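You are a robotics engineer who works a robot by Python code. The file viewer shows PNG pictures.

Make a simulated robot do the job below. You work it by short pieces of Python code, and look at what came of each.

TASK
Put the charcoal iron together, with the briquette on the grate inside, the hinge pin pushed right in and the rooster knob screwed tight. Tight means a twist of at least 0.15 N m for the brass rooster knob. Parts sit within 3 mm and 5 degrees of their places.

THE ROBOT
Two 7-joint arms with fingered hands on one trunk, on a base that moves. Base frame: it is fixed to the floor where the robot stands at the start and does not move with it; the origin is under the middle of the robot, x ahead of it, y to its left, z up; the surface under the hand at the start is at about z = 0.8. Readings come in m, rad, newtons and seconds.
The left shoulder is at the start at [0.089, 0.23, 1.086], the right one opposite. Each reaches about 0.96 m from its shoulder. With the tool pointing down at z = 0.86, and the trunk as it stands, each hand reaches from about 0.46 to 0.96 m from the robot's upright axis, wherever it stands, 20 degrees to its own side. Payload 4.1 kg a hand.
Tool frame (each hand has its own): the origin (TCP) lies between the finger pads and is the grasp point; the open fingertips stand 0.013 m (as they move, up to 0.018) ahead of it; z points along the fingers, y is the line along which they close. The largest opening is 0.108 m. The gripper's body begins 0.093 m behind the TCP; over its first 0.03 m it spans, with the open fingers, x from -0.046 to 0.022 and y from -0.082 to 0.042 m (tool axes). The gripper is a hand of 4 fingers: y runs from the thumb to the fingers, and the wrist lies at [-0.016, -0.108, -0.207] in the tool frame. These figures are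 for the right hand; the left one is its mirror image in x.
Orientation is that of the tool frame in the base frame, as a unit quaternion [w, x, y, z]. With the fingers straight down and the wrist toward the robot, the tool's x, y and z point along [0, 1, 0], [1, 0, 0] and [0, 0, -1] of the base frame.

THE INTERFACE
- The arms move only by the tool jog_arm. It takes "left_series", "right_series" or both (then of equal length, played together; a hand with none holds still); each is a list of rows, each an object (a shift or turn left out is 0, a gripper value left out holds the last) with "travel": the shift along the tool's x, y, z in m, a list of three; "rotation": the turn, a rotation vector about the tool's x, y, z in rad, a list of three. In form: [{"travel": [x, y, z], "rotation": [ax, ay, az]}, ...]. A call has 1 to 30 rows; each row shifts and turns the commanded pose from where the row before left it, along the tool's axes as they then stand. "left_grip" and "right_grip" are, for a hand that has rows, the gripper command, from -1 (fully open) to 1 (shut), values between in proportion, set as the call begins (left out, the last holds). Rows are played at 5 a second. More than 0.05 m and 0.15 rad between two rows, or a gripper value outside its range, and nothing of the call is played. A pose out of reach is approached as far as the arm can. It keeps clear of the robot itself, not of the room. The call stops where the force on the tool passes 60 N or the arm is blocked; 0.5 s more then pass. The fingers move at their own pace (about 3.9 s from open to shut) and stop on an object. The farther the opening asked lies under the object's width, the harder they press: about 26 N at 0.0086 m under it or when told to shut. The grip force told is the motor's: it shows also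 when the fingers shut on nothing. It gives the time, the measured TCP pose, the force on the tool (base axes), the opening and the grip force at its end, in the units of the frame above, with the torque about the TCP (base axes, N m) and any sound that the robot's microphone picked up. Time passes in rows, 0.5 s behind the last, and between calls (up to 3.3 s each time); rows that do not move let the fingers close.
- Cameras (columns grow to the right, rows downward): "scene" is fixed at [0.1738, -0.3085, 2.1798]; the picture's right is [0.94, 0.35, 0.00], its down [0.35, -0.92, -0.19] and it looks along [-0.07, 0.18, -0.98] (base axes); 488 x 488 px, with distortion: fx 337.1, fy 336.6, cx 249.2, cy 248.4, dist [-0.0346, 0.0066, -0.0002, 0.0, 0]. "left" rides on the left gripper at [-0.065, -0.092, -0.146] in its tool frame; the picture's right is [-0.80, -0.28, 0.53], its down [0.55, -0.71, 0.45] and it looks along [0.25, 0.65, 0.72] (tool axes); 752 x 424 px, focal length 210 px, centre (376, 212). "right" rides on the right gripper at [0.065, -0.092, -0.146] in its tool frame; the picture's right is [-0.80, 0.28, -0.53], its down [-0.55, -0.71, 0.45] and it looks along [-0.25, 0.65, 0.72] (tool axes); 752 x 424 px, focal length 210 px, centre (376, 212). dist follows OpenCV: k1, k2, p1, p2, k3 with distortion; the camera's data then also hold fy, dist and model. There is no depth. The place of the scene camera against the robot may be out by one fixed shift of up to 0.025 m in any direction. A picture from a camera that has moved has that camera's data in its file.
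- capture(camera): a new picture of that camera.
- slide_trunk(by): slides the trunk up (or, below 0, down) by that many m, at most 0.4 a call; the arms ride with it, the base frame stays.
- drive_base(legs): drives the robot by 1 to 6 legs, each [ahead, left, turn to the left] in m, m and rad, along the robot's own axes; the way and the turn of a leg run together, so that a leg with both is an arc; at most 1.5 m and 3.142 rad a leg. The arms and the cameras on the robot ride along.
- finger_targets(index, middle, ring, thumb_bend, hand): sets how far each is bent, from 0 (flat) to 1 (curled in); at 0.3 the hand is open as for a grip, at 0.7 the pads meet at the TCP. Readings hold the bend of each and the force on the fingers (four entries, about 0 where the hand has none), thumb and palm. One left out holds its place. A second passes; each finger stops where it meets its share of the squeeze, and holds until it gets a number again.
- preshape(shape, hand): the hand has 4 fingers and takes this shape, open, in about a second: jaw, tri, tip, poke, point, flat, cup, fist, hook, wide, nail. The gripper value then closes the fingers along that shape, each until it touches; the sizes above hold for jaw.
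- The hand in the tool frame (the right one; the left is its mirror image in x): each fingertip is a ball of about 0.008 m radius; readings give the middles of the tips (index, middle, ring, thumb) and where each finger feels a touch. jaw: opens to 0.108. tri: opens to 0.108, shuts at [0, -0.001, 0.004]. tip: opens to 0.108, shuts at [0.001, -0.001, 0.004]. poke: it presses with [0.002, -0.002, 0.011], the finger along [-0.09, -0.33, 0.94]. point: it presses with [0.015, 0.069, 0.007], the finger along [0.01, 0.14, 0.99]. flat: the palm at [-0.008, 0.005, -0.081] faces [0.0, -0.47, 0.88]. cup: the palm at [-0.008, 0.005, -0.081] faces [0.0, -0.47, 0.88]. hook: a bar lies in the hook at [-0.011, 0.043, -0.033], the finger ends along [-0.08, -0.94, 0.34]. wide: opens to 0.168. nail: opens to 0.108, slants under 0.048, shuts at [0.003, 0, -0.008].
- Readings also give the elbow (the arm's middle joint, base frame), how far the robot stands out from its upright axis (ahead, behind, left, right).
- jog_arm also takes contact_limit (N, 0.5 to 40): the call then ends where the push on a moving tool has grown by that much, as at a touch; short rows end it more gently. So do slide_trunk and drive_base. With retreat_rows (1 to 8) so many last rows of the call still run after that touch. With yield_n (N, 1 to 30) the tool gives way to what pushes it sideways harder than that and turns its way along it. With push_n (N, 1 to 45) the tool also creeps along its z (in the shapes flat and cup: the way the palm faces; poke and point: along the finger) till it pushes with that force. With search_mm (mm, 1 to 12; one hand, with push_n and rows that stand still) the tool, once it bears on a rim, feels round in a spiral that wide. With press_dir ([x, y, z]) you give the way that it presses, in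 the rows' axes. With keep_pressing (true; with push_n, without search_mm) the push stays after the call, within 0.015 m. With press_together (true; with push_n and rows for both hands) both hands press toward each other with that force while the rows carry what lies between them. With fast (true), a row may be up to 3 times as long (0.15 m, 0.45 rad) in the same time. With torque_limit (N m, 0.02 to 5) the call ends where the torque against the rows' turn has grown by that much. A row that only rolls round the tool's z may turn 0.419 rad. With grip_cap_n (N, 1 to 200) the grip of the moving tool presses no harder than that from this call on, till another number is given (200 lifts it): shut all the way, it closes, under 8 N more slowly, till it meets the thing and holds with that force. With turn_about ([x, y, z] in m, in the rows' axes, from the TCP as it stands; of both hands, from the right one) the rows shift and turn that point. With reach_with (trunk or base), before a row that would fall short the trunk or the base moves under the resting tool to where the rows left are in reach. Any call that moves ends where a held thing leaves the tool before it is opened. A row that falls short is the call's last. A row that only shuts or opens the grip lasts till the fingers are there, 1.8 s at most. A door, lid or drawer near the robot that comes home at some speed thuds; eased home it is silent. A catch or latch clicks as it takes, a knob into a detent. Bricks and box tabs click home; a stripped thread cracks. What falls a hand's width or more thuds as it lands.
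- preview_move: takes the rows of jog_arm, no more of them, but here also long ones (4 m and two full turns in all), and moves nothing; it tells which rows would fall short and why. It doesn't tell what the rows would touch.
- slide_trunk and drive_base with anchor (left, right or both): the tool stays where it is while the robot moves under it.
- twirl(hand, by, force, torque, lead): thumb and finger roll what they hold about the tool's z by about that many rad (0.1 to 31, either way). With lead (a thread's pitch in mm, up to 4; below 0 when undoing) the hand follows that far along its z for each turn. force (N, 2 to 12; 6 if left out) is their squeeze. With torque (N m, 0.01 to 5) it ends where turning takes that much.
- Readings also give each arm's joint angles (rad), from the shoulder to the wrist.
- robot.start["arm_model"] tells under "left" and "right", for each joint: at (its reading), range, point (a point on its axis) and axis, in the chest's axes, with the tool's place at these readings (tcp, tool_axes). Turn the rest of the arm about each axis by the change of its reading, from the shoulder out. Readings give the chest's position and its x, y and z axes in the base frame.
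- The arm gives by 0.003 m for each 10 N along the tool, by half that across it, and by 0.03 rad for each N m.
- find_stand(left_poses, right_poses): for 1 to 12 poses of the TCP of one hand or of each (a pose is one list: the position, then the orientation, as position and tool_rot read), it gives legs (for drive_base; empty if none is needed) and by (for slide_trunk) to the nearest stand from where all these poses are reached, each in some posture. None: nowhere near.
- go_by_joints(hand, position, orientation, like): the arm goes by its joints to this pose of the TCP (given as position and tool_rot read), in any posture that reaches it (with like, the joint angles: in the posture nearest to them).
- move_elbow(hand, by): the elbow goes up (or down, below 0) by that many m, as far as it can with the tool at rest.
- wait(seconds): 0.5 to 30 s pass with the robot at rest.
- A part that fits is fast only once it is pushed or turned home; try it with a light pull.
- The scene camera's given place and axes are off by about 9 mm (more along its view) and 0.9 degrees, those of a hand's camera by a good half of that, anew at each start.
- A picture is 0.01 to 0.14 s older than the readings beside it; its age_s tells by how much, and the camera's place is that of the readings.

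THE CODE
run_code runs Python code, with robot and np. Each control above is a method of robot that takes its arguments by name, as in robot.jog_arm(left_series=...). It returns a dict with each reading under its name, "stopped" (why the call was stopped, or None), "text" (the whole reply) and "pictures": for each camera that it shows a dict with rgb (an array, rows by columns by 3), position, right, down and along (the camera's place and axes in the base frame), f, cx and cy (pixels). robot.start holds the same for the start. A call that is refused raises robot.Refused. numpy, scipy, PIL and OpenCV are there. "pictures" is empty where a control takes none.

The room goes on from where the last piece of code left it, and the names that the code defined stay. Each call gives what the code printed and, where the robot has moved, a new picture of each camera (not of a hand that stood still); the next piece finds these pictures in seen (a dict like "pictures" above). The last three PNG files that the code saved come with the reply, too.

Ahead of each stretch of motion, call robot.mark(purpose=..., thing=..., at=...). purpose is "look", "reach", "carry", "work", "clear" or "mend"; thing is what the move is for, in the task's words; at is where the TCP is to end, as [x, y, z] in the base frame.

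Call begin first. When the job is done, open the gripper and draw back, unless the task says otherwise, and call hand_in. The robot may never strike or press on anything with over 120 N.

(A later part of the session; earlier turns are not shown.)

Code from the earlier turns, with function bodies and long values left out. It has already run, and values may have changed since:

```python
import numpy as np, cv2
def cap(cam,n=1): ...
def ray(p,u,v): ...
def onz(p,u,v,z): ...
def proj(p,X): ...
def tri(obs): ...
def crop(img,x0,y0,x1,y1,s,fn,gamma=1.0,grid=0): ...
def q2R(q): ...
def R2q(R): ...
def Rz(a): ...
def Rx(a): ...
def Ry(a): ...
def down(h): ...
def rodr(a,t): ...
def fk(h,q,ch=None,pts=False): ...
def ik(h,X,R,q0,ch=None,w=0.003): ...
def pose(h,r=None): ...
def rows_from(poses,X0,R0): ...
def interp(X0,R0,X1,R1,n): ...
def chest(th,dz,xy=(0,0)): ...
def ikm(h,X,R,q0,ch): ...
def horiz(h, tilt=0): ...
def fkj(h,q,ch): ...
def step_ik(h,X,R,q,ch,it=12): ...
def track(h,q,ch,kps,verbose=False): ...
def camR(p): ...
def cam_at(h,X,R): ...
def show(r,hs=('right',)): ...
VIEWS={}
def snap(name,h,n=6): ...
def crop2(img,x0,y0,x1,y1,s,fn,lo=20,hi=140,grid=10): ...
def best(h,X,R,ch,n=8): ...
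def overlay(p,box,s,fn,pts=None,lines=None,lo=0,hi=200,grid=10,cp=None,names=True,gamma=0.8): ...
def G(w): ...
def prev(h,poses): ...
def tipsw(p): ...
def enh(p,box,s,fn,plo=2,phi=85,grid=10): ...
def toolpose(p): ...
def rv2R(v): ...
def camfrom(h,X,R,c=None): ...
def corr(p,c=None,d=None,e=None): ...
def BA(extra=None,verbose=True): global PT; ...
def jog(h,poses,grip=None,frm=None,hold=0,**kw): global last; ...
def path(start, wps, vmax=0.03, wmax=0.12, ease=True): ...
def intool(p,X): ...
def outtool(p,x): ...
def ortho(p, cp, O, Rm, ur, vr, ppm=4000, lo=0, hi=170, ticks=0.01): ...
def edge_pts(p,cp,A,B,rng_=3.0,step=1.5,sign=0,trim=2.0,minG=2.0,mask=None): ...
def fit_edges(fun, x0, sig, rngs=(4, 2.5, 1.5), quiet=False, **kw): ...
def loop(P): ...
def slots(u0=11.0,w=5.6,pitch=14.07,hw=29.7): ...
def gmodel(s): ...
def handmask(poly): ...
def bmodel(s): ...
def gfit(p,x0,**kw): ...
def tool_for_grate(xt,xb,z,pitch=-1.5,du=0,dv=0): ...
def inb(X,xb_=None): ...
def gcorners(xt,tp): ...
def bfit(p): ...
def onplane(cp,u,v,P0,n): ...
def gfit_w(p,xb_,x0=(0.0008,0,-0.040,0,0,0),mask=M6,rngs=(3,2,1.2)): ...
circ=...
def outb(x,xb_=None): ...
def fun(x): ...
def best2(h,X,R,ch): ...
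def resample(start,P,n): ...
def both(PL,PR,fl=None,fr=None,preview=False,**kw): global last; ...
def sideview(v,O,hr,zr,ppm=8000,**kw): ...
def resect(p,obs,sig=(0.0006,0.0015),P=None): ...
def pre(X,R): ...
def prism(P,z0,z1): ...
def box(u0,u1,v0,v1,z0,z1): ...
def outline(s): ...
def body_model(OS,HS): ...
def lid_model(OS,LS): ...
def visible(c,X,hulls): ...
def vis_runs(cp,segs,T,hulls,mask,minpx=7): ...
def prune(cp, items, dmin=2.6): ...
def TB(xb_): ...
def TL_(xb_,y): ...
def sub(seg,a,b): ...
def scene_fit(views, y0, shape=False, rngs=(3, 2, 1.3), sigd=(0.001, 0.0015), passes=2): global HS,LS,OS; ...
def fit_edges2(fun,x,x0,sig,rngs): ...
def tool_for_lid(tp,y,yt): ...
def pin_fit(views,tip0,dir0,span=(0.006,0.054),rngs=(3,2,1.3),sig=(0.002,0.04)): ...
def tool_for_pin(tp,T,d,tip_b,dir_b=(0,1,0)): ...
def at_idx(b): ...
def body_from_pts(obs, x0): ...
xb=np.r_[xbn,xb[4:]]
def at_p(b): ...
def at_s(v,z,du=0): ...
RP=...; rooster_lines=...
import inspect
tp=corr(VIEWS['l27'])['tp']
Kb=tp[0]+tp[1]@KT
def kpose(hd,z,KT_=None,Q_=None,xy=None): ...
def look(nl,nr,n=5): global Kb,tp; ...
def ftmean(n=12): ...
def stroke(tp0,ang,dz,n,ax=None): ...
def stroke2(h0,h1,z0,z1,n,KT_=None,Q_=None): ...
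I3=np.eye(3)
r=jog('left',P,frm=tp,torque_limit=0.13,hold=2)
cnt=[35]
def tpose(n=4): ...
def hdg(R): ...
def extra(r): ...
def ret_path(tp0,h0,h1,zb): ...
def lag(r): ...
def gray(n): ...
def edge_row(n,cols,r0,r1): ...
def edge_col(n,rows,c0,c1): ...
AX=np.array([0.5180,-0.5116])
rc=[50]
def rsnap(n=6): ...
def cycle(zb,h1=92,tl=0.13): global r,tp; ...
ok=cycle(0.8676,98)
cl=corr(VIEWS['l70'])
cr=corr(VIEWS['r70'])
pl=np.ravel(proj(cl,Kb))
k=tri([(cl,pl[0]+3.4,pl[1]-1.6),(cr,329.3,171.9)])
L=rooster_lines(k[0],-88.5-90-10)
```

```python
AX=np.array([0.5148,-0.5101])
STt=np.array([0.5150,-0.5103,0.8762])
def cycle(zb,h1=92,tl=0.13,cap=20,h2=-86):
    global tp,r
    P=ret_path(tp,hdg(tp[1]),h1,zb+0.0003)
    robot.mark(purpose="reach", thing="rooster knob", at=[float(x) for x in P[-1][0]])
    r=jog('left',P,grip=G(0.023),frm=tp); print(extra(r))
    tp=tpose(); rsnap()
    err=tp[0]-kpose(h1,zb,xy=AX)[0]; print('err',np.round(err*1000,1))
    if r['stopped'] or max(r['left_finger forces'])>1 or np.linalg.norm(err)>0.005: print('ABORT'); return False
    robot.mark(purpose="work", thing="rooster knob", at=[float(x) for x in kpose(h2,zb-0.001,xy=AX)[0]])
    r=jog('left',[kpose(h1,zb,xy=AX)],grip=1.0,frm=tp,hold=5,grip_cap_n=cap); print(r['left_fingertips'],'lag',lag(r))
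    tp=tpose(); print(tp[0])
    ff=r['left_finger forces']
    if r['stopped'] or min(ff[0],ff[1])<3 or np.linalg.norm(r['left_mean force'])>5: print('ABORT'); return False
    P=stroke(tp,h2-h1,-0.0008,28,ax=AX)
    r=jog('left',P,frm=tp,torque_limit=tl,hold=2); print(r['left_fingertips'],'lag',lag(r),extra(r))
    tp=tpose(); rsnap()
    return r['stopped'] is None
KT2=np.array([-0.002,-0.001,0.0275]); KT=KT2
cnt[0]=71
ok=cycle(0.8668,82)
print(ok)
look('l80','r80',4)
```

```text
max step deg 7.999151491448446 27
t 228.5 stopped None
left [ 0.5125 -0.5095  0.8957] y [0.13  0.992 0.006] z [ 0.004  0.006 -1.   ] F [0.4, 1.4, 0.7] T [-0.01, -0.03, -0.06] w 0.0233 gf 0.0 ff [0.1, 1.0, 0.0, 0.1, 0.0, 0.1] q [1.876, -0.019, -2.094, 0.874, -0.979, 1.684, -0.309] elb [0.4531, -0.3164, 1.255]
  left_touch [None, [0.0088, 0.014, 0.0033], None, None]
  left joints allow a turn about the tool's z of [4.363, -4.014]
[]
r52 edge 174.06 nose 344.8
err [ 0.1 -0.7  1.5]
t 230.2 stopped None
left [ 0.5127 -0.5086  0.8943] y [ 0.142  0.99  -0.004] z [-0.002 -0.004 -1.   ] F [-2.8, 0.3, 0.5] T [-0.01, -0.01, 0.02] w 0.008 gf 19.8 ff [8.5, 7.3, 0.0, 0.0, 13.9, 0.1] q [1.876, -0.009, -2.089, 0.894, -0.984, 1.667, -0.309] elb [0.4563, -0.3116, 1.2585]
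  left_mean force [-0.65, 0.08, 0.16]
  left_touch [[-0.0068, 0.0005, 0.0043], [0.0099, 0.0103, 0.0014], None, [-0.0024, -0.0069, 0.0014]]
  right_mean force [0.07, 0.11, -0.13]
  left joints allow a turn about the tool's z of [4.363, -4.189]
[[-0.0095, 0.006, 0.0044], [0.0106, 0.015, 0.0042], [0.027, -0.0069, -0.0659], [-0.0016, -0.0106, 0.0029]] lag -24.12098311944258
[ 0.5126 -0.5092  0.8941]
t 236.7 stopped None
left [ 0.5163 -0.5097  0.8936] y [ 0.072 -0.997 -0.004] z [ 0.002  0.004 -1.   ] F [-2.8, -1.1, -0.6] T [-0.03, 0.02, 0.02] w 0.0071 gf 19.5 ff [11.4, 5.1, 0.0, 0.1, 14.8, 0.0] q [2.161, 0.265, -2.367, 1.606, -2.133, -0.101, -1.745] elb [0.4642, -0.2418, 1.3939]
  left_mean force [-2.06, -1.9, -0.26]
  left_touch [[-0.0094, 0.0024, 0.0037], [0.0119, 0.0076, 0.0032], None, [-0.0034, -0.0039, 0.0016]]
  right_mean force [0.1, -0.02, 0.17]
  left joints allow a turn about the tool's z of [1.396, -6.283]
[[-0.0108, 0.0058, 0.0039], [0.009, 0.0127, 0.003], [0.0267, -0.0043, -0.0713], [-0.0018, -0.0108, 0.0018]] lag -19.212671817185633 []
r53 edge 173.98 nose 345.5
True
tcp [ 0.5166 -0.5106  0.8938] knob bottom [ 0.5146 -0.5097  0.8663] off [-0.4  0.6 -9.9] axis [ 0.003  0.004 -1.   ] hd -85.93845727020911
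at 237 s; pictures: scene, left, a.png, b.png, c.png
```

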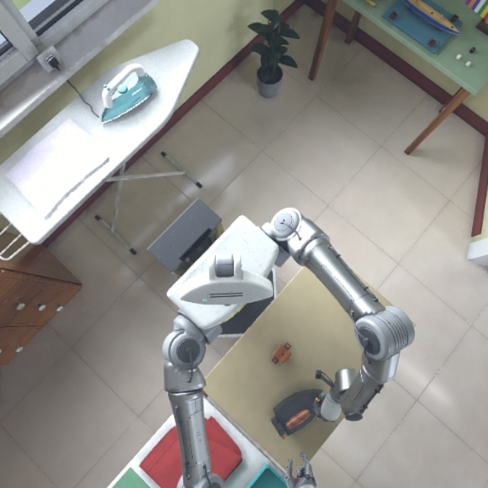

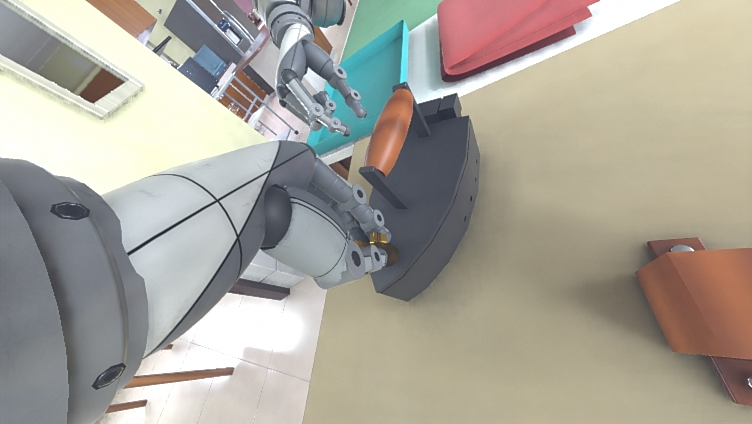

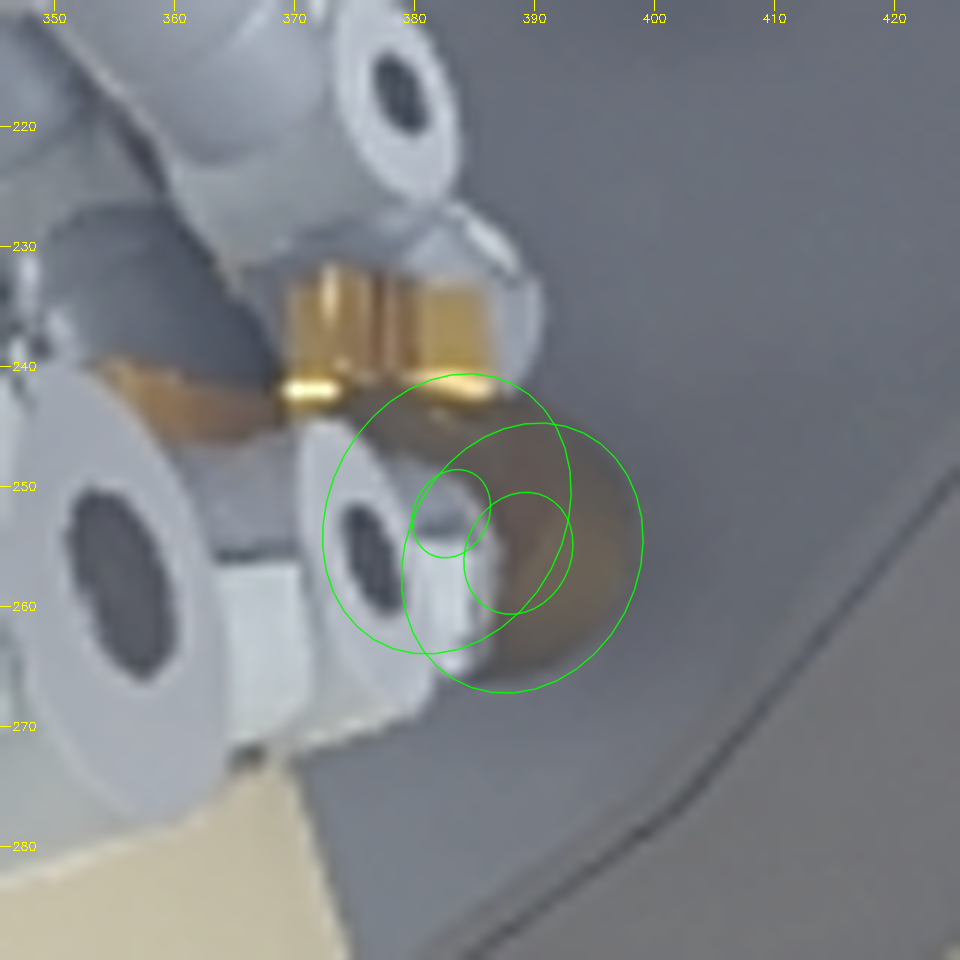

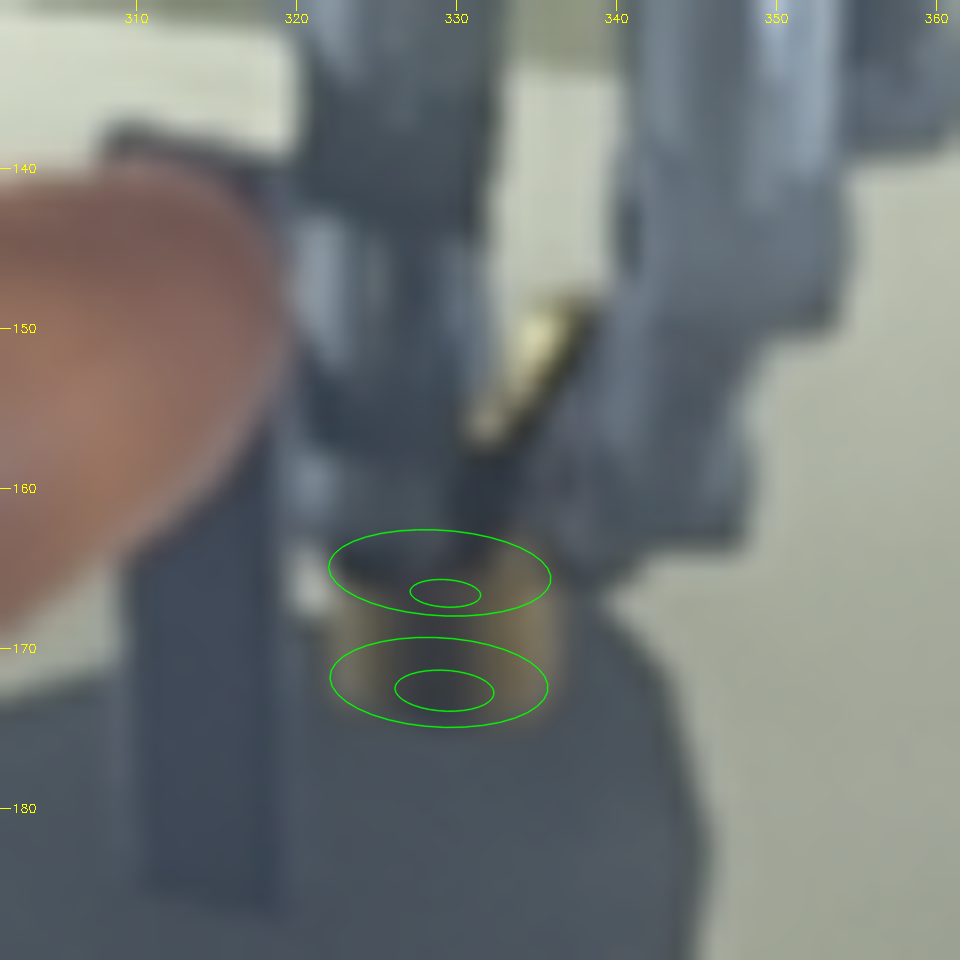

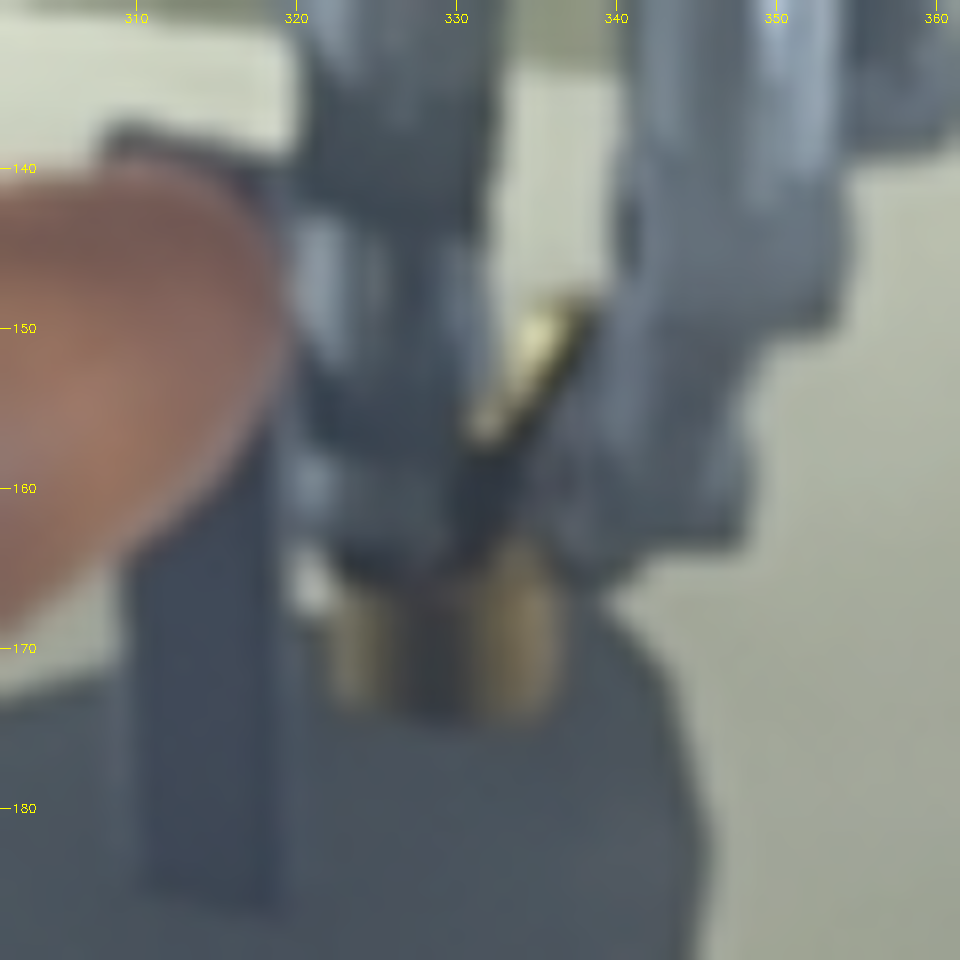

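```python
L=rooster_lines(np.array([0.5149,-0.5101,0.8665]),-86+90-19)
overlay(VIEWS['l80'],(336,200,426,290),11,'a.png',[],L)
overlay(VIEWS['r80'],(302,130,362,190),16,'b.png',[],L,hi=255)
L=rooster_lines(np.array([0.5149,-0.5101,0.8668]),82+90-32)
overlay(VIEWS['l71'],(336,200,426,290),11,'c.png',[],L)
print(RP)
```

```text
[[-0.004   0.012 ]
 [-0.0045  0.017 ]
 [-0.009   0.021 ]
 [-0.011   0.027 ]
 [-0.0115  0.034 ]
 [-0.015   0.036 ]
 [-0.012   0.039 ]
 [-0.01    0.043 ]
 [-0.006   0.041 ]
 [-0.004   0.03  ]
 [ 0.002   0.027 ]
 [ 0.005   0.031 ]
 [ 0.009   0.039 ]
 [ 0.014   0.0405]
 [ 0.018   0.037 ]
 [ 0.015   0.035 ]
 [ 0.018   0.03  ]
 [ 0.0145  0.03  ]
 [ 0.016   0.024 ]
 [ 0.006   0.017 ]
 [ 0.004   0.012 ]]
at 237 s; pictures: a.png, b.png, c.png
```

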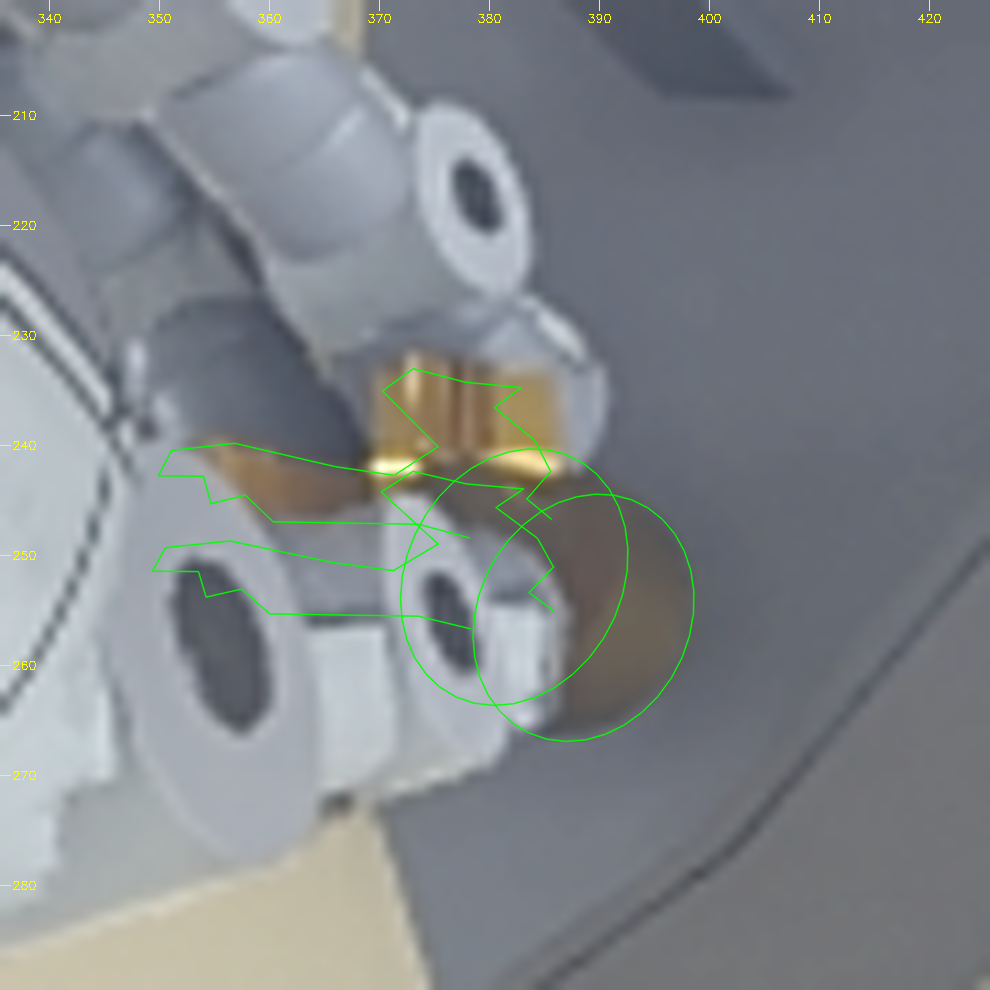

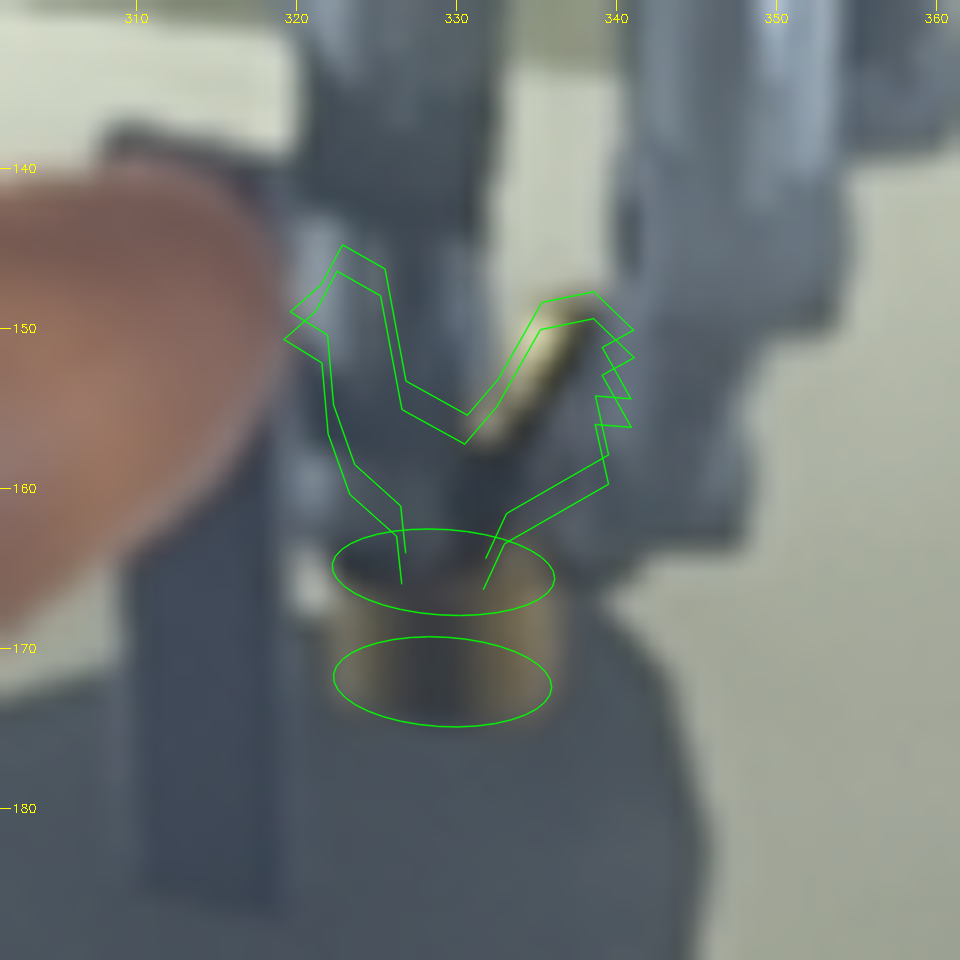

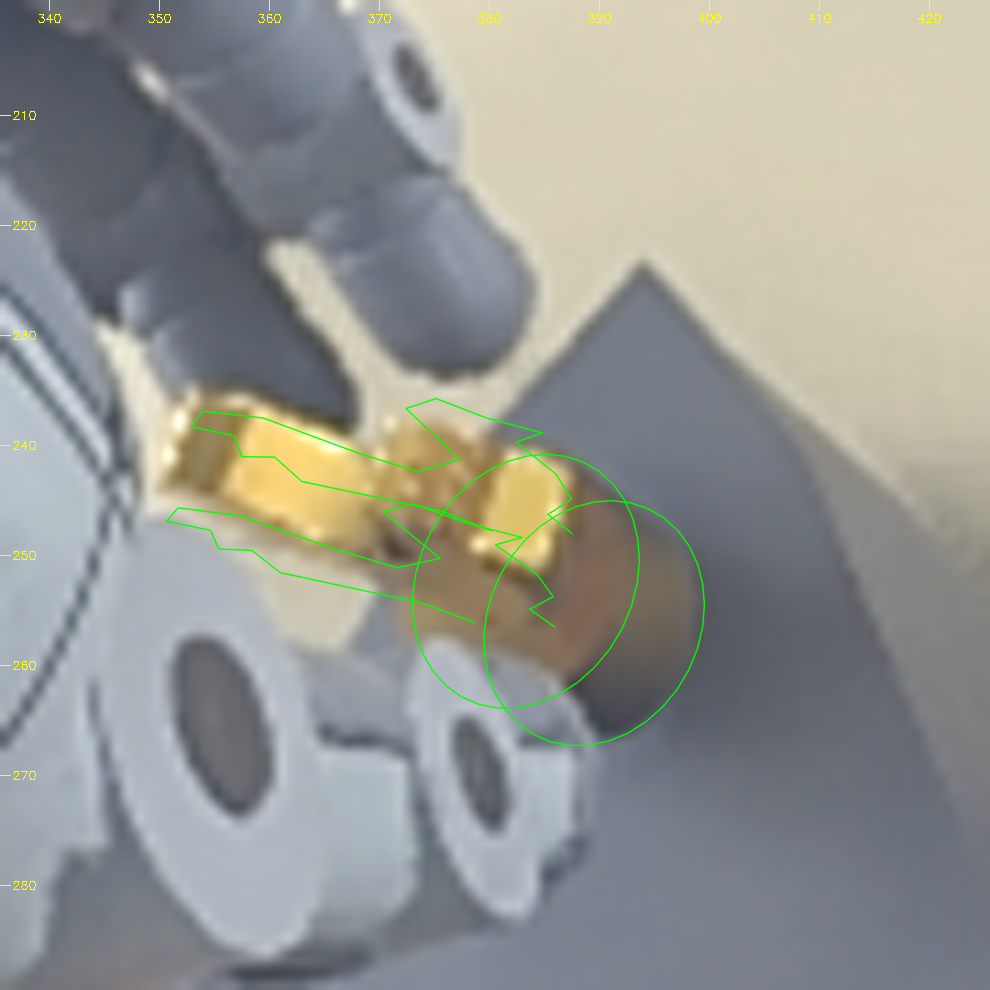

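```python
AX=np.array([0.5149,-0.5102])
KT2=np.array([0.0018,-0.001,0.0275]); KT=KT2
cnt[0]=81
ok=cycle(0.8664,79)
print(ok)
look('l90','r90',4)
```

```text
max step deg 8.143438662953477 26
t 243.1 stopped None
left [ 0.515  -0.5106  0.8942] y [0.195 0.981 0.   ] z [ 0.  0. -1.] F [0.5, 0.0, -0.7] T [0.01, -0.01, 0.0] w 0.0208 gf 0.1 ff [0.1, 0.0, 0.0, 0.1, 0.1, 0.1] q [1.906, -0.026, -2.145, 0.894, -0.951, 1.637, -0.375] elb [0.4481, -0.3194, 1.2655]
  left joints allow a turn about the tool's z of [4.363, -4.189]
[]
r54 edge 175.19 nose 345.48
err [-0.9 -2.1  0.2]
t 244.8 stopped None
left [ 0.5185 -0.5083  0.8931] y [ 0.187  0.982 -0.006] z [ 0.001 -0.006 -1.   ] F [-1.6, -2.6, 0.8] T [0.01, -0.05, -0.01] w 0.0011 gf 19.8 ff [9.5, 8.4, 0.0, 0.0, 20.1, 0.0] q [1.904, -0.017, -2.145, 0.902, -0.953, 1.627, -0.367] elb [0.4487, -0.3171, 1.2637]
  left_mean force [-0.29, -0.89, 0.21]
  left_touch [[-0.0086, 0.0036, 0.0033], [0.0097, 0.0029, 0.0037], None, [-0.0009, -0.0047, 0.0022]]
  right_mean force [0.01, -0.21, -0.09]
  left joints allow a turn about the tool's z of [4.363, -4.189]
[[-0.0102, 0.0064, 0.0043], [0.0102, 0.008, 0.0039], [0.026, -0.0073, -0.066], [-0.0013, -0.0108, 0.0022]] lag -4.484606009544625
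[ 0.5188 -0.5093  0.8931]
t 247.2 stopped stopped in row 9 (left hand): the torque grew by the amount asked; the commanded pose is now the measured one
left [ 0.5183 -0.5123  0.8941] y [ 0.837  0.546 -0.004] z [-0.004  0.    -1.   ] F [-0.2, -3.0, 0.6] T [-0.02, -0.01, 0.03] w 0.0012 gf 19.7 ff [10.5, 8.3, 0.0, 0.0, 20.9, 0.1] q [2.035, 0.058, -2.103, 1.276, -1.325, 1.304, -0.737] elb [0.4454, -0.3033, 1.3211]
  left_touch [[-0.0085, 0.0041, 0.0038], [0.0104, 0.0022, 0.0042], None, [0.0003, -0.0054, 0.0028]]
  left joints allow a turn about the tool's z of [3.491, -4.887]
  stopped in row 9 (left hand) the torque grew by the amount asked; the commanded pose is now the measured one
[[-0.0084, 0.0084, 0.004], [0.0114, 0.0066, 0.0051], [0.0277, -0.0053, -0.0712], [-0.0013, -0.0108, 0.0022]] lag 5.194428907734805 ['stopped in row 9 (left hand): the torque grew by the amount asked; the commanded pose is now the measured one']
r55 edge 173.38 nose 345.17
False
tcp [ 0.518  -0.5119  0.8935] knob bottom [ 0.516  -0.5109  0.866 ] off [  1.   -0.6 -10.2] axis [-0.004  0.001 -1.   ] hd 33.0715035794705
at 247 s; pictures: scene, left, a.png, b.png, c.png
```

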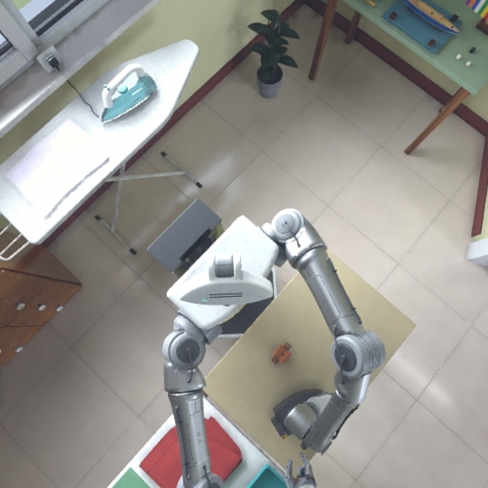

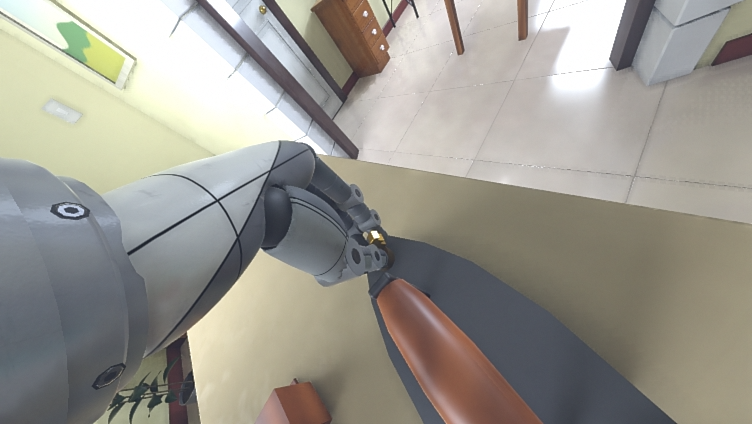

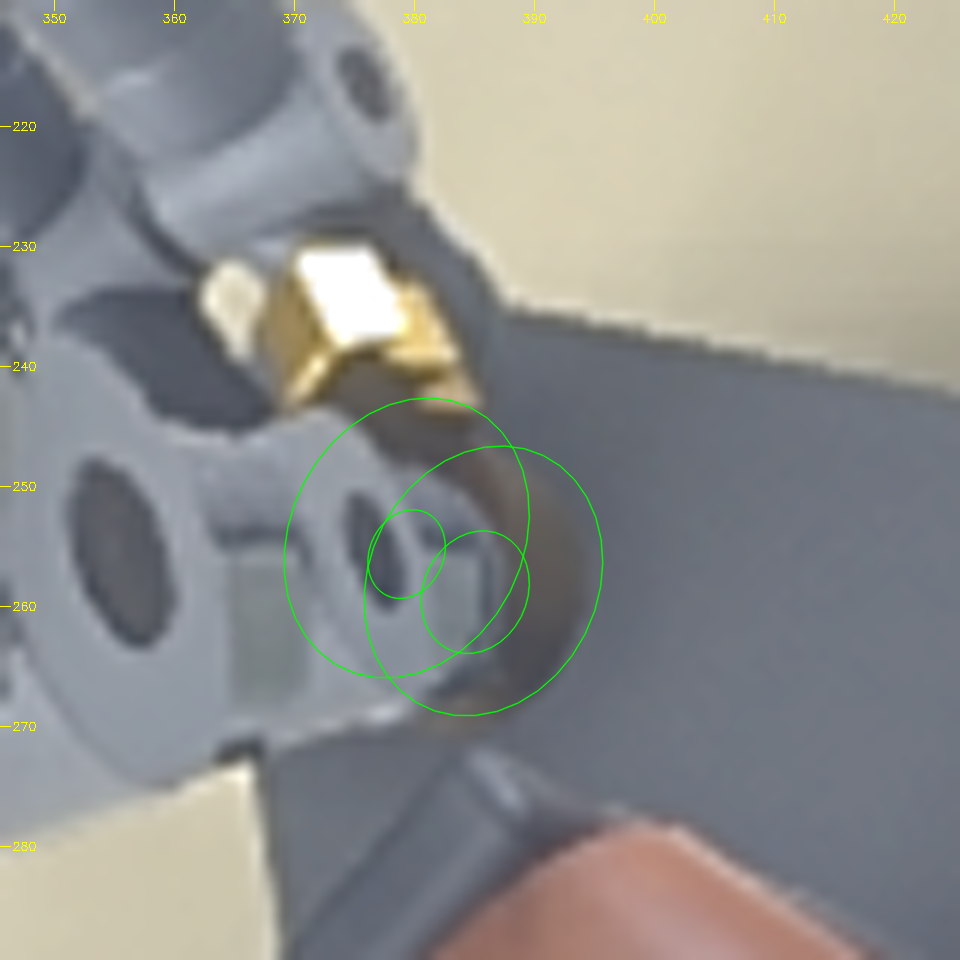

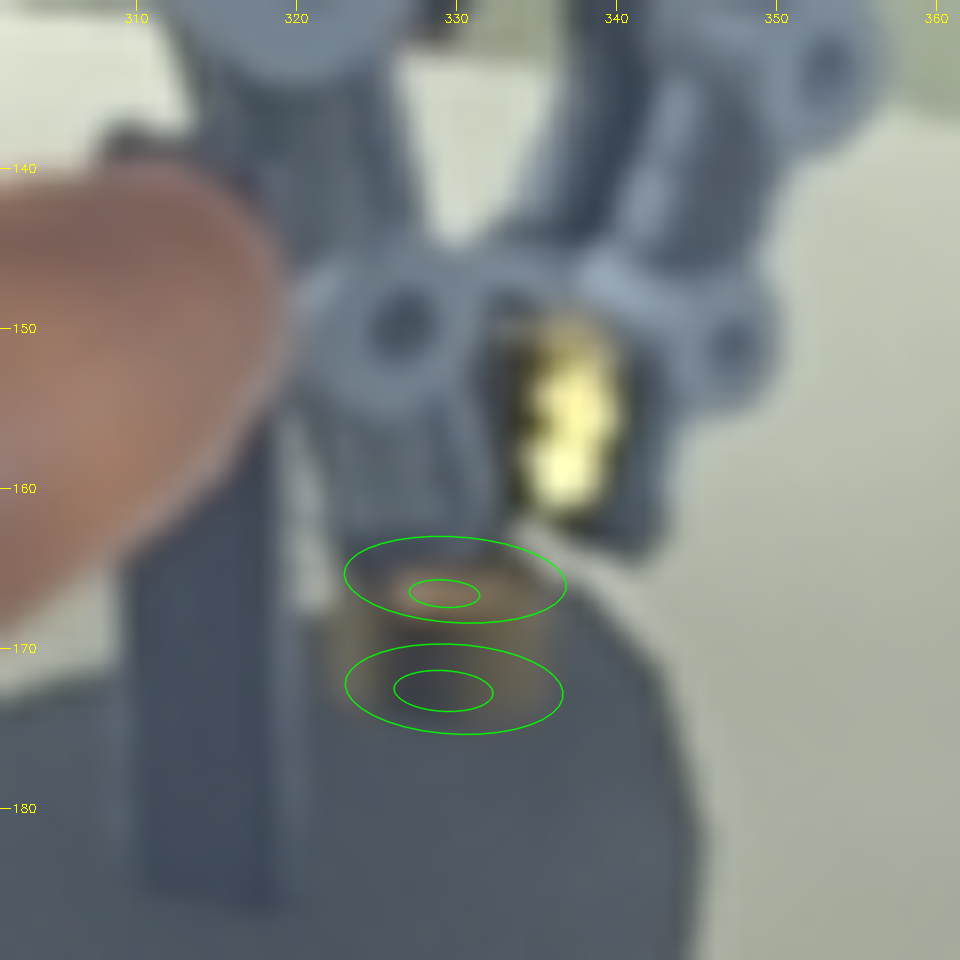

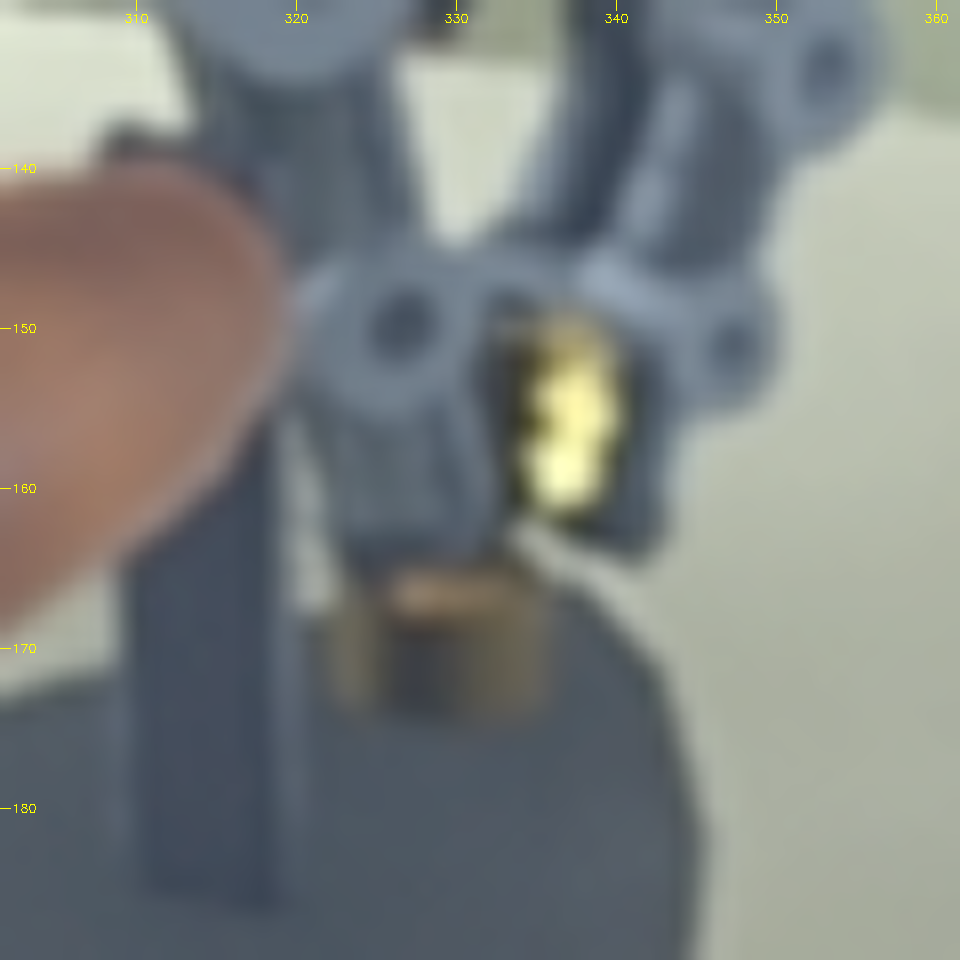

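```python
robot.mark(purpose="work", thing="rooster knob", at=[float(x) for x in tp[0]])
P=stroke(tp,-15,0.0,6,ax=AX)
P=[(X+np.array([0,-0.0005,0])*(i+1)/6,R) for i,(X,R) in enumerate(P)]
r=jog('left',P,grip=1.0,frm=tp,torque_limit=0.25,hold=2,grip_cap_n=26)
print(r['left_fingertips'],'lag',lag(r),extra(r))
look('l91','r91',4)
```

```text
t 249.7 stopped None
left [ 0.5171 -0.5119  0.8929] y [ 0.95   0.313 -0.003] z [-0.003 -0.    -1.   ] F [3.0, -5.8, 0.0] T [0.06, 0.08, 0.06] w 0.0 gf 26.0 ff [20.2, 15.4, 0.0, 0.0, 27.8, 0.0] q [2.065, 0.093, -2.098, 1.391, -1.459, 1.182, -0.834] elb [0.4472, -0.2965, 1.3395]
  left_mean force [2.05, -5.29, 0.4]
  left_touch [[-0.0092, 0.0071, 0.004], [0.0061, 0.002, 0.0054], None, [0.0016, -0.0049, 0.0033]]
  right_mean force [0.02, 0.25, -0.24]
  left joints allow a turn about the tool's z of [3.316, -5.236]
[[-0.0096, 0.0098, 0.006], [0.0079, 0.0061, 0.0037], [0.0277, -0.0053, -0.0712], [-0.0009, -0.0104, 0.0036]] lag 11.938150494504837 []
tcp [ 0.5173 -0.5125  0.8924] knob bottom [ 0.5157 -0.511   0.8649] off [  0.7  -0.7 -11.3] axis [-0.001  0.001 -1.   ] hd 18.123699384215453
at 250 s; pictures: scene, left, a.png, b.png, c.png
```

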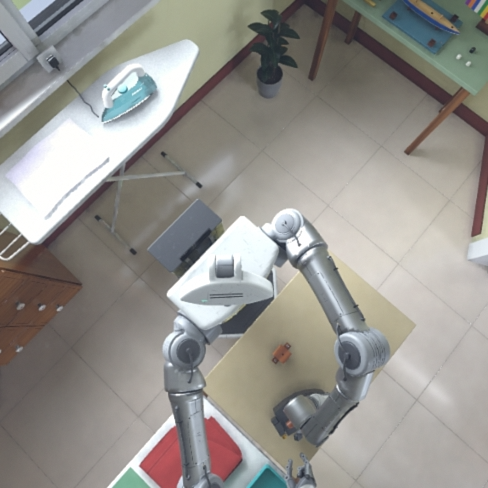

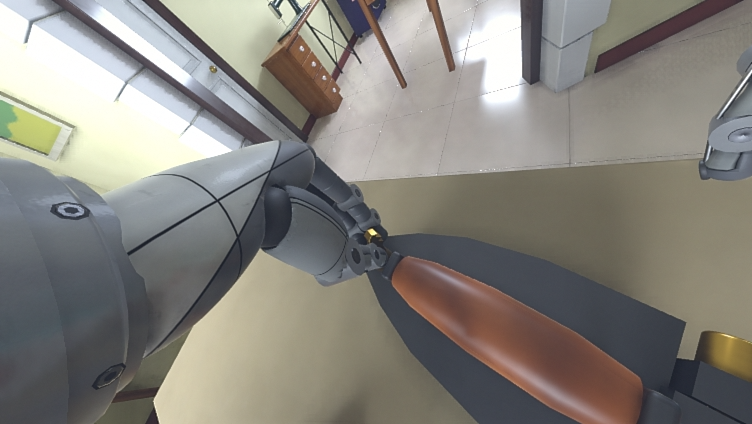

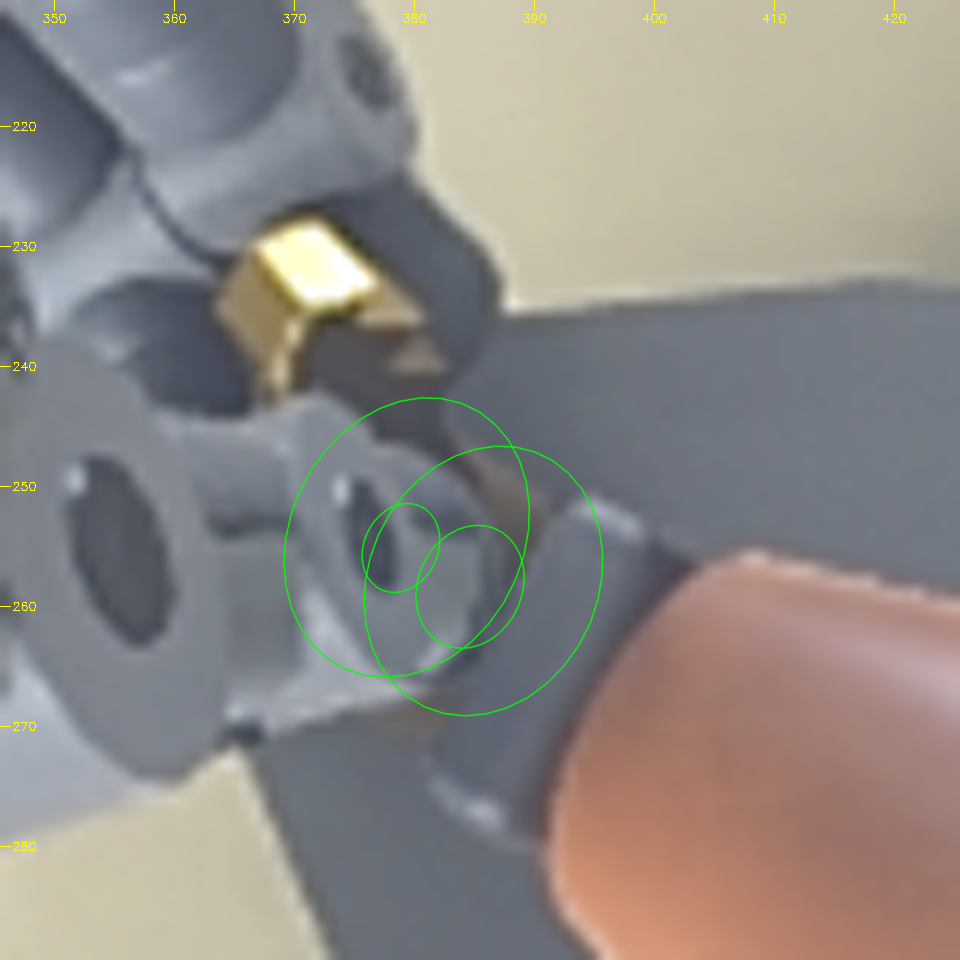

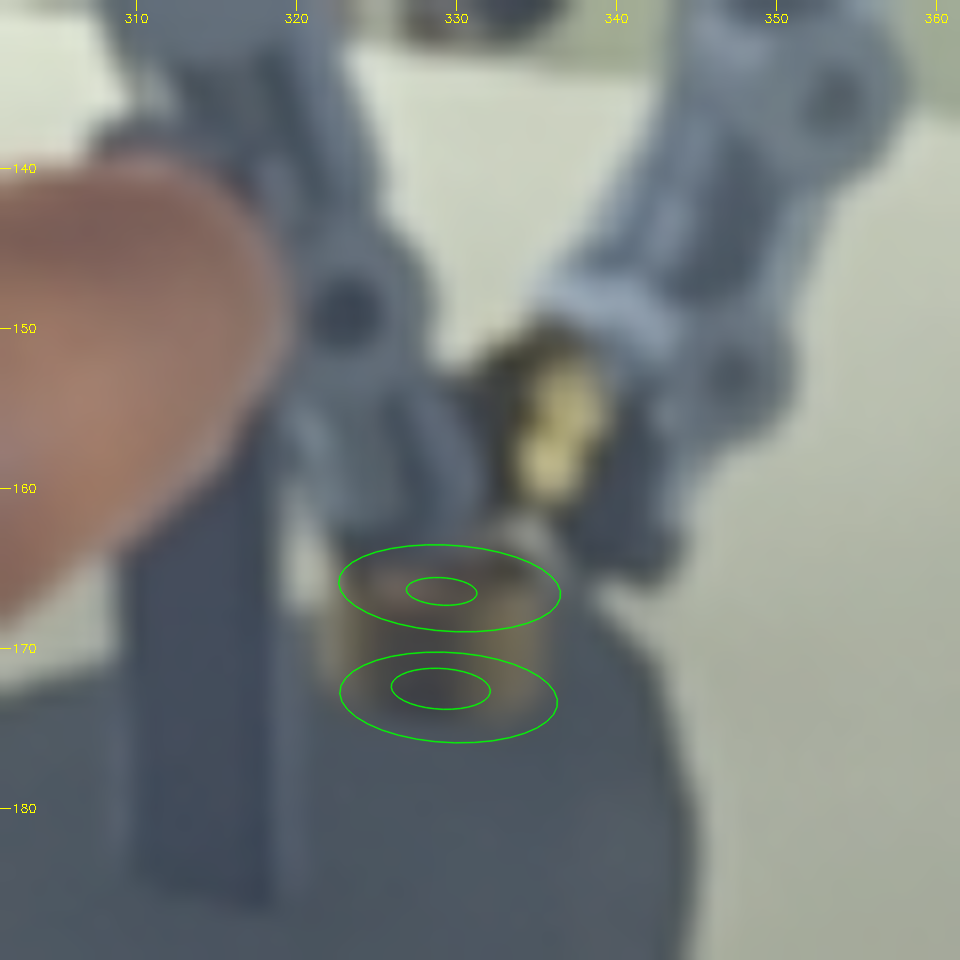

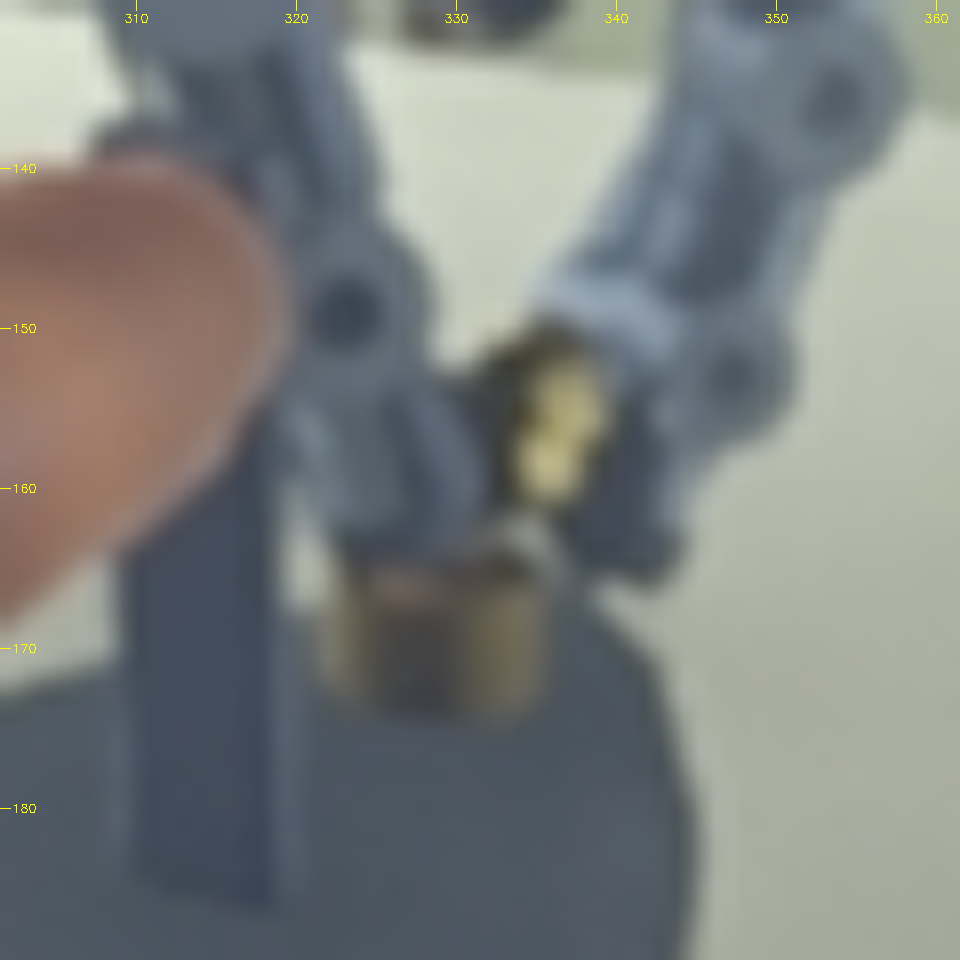

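```python
cl=corr(VIEWS['l91']); cr=corr(VIEWS['r91'])
O=np.array([0.5138,-0.5094,0.8662])
L=rooster_lines(O,-55)
overlay(VIEWS['l91'],(336,200,426,290),11,'a.png',[],L)
overlay(VIEWS['r91'],(302,130,362,190),16,'b.png',[],L,hi=255)
L=rooster_lines(O+np.array([0.0006,-0.0004,0]),-51)
overlay(VIEWS['l90'],(336,200,426,290),11,'c.png',[],L)
print(tp[1].T@(O-tp[0]), r['left_bend'])
```

```text
[ 0.0039 -0.0023  0.0262] [0.66, 0.7, 1.0, 0.69]
at 250 s; pictures: a.png, b.png, c.png
```

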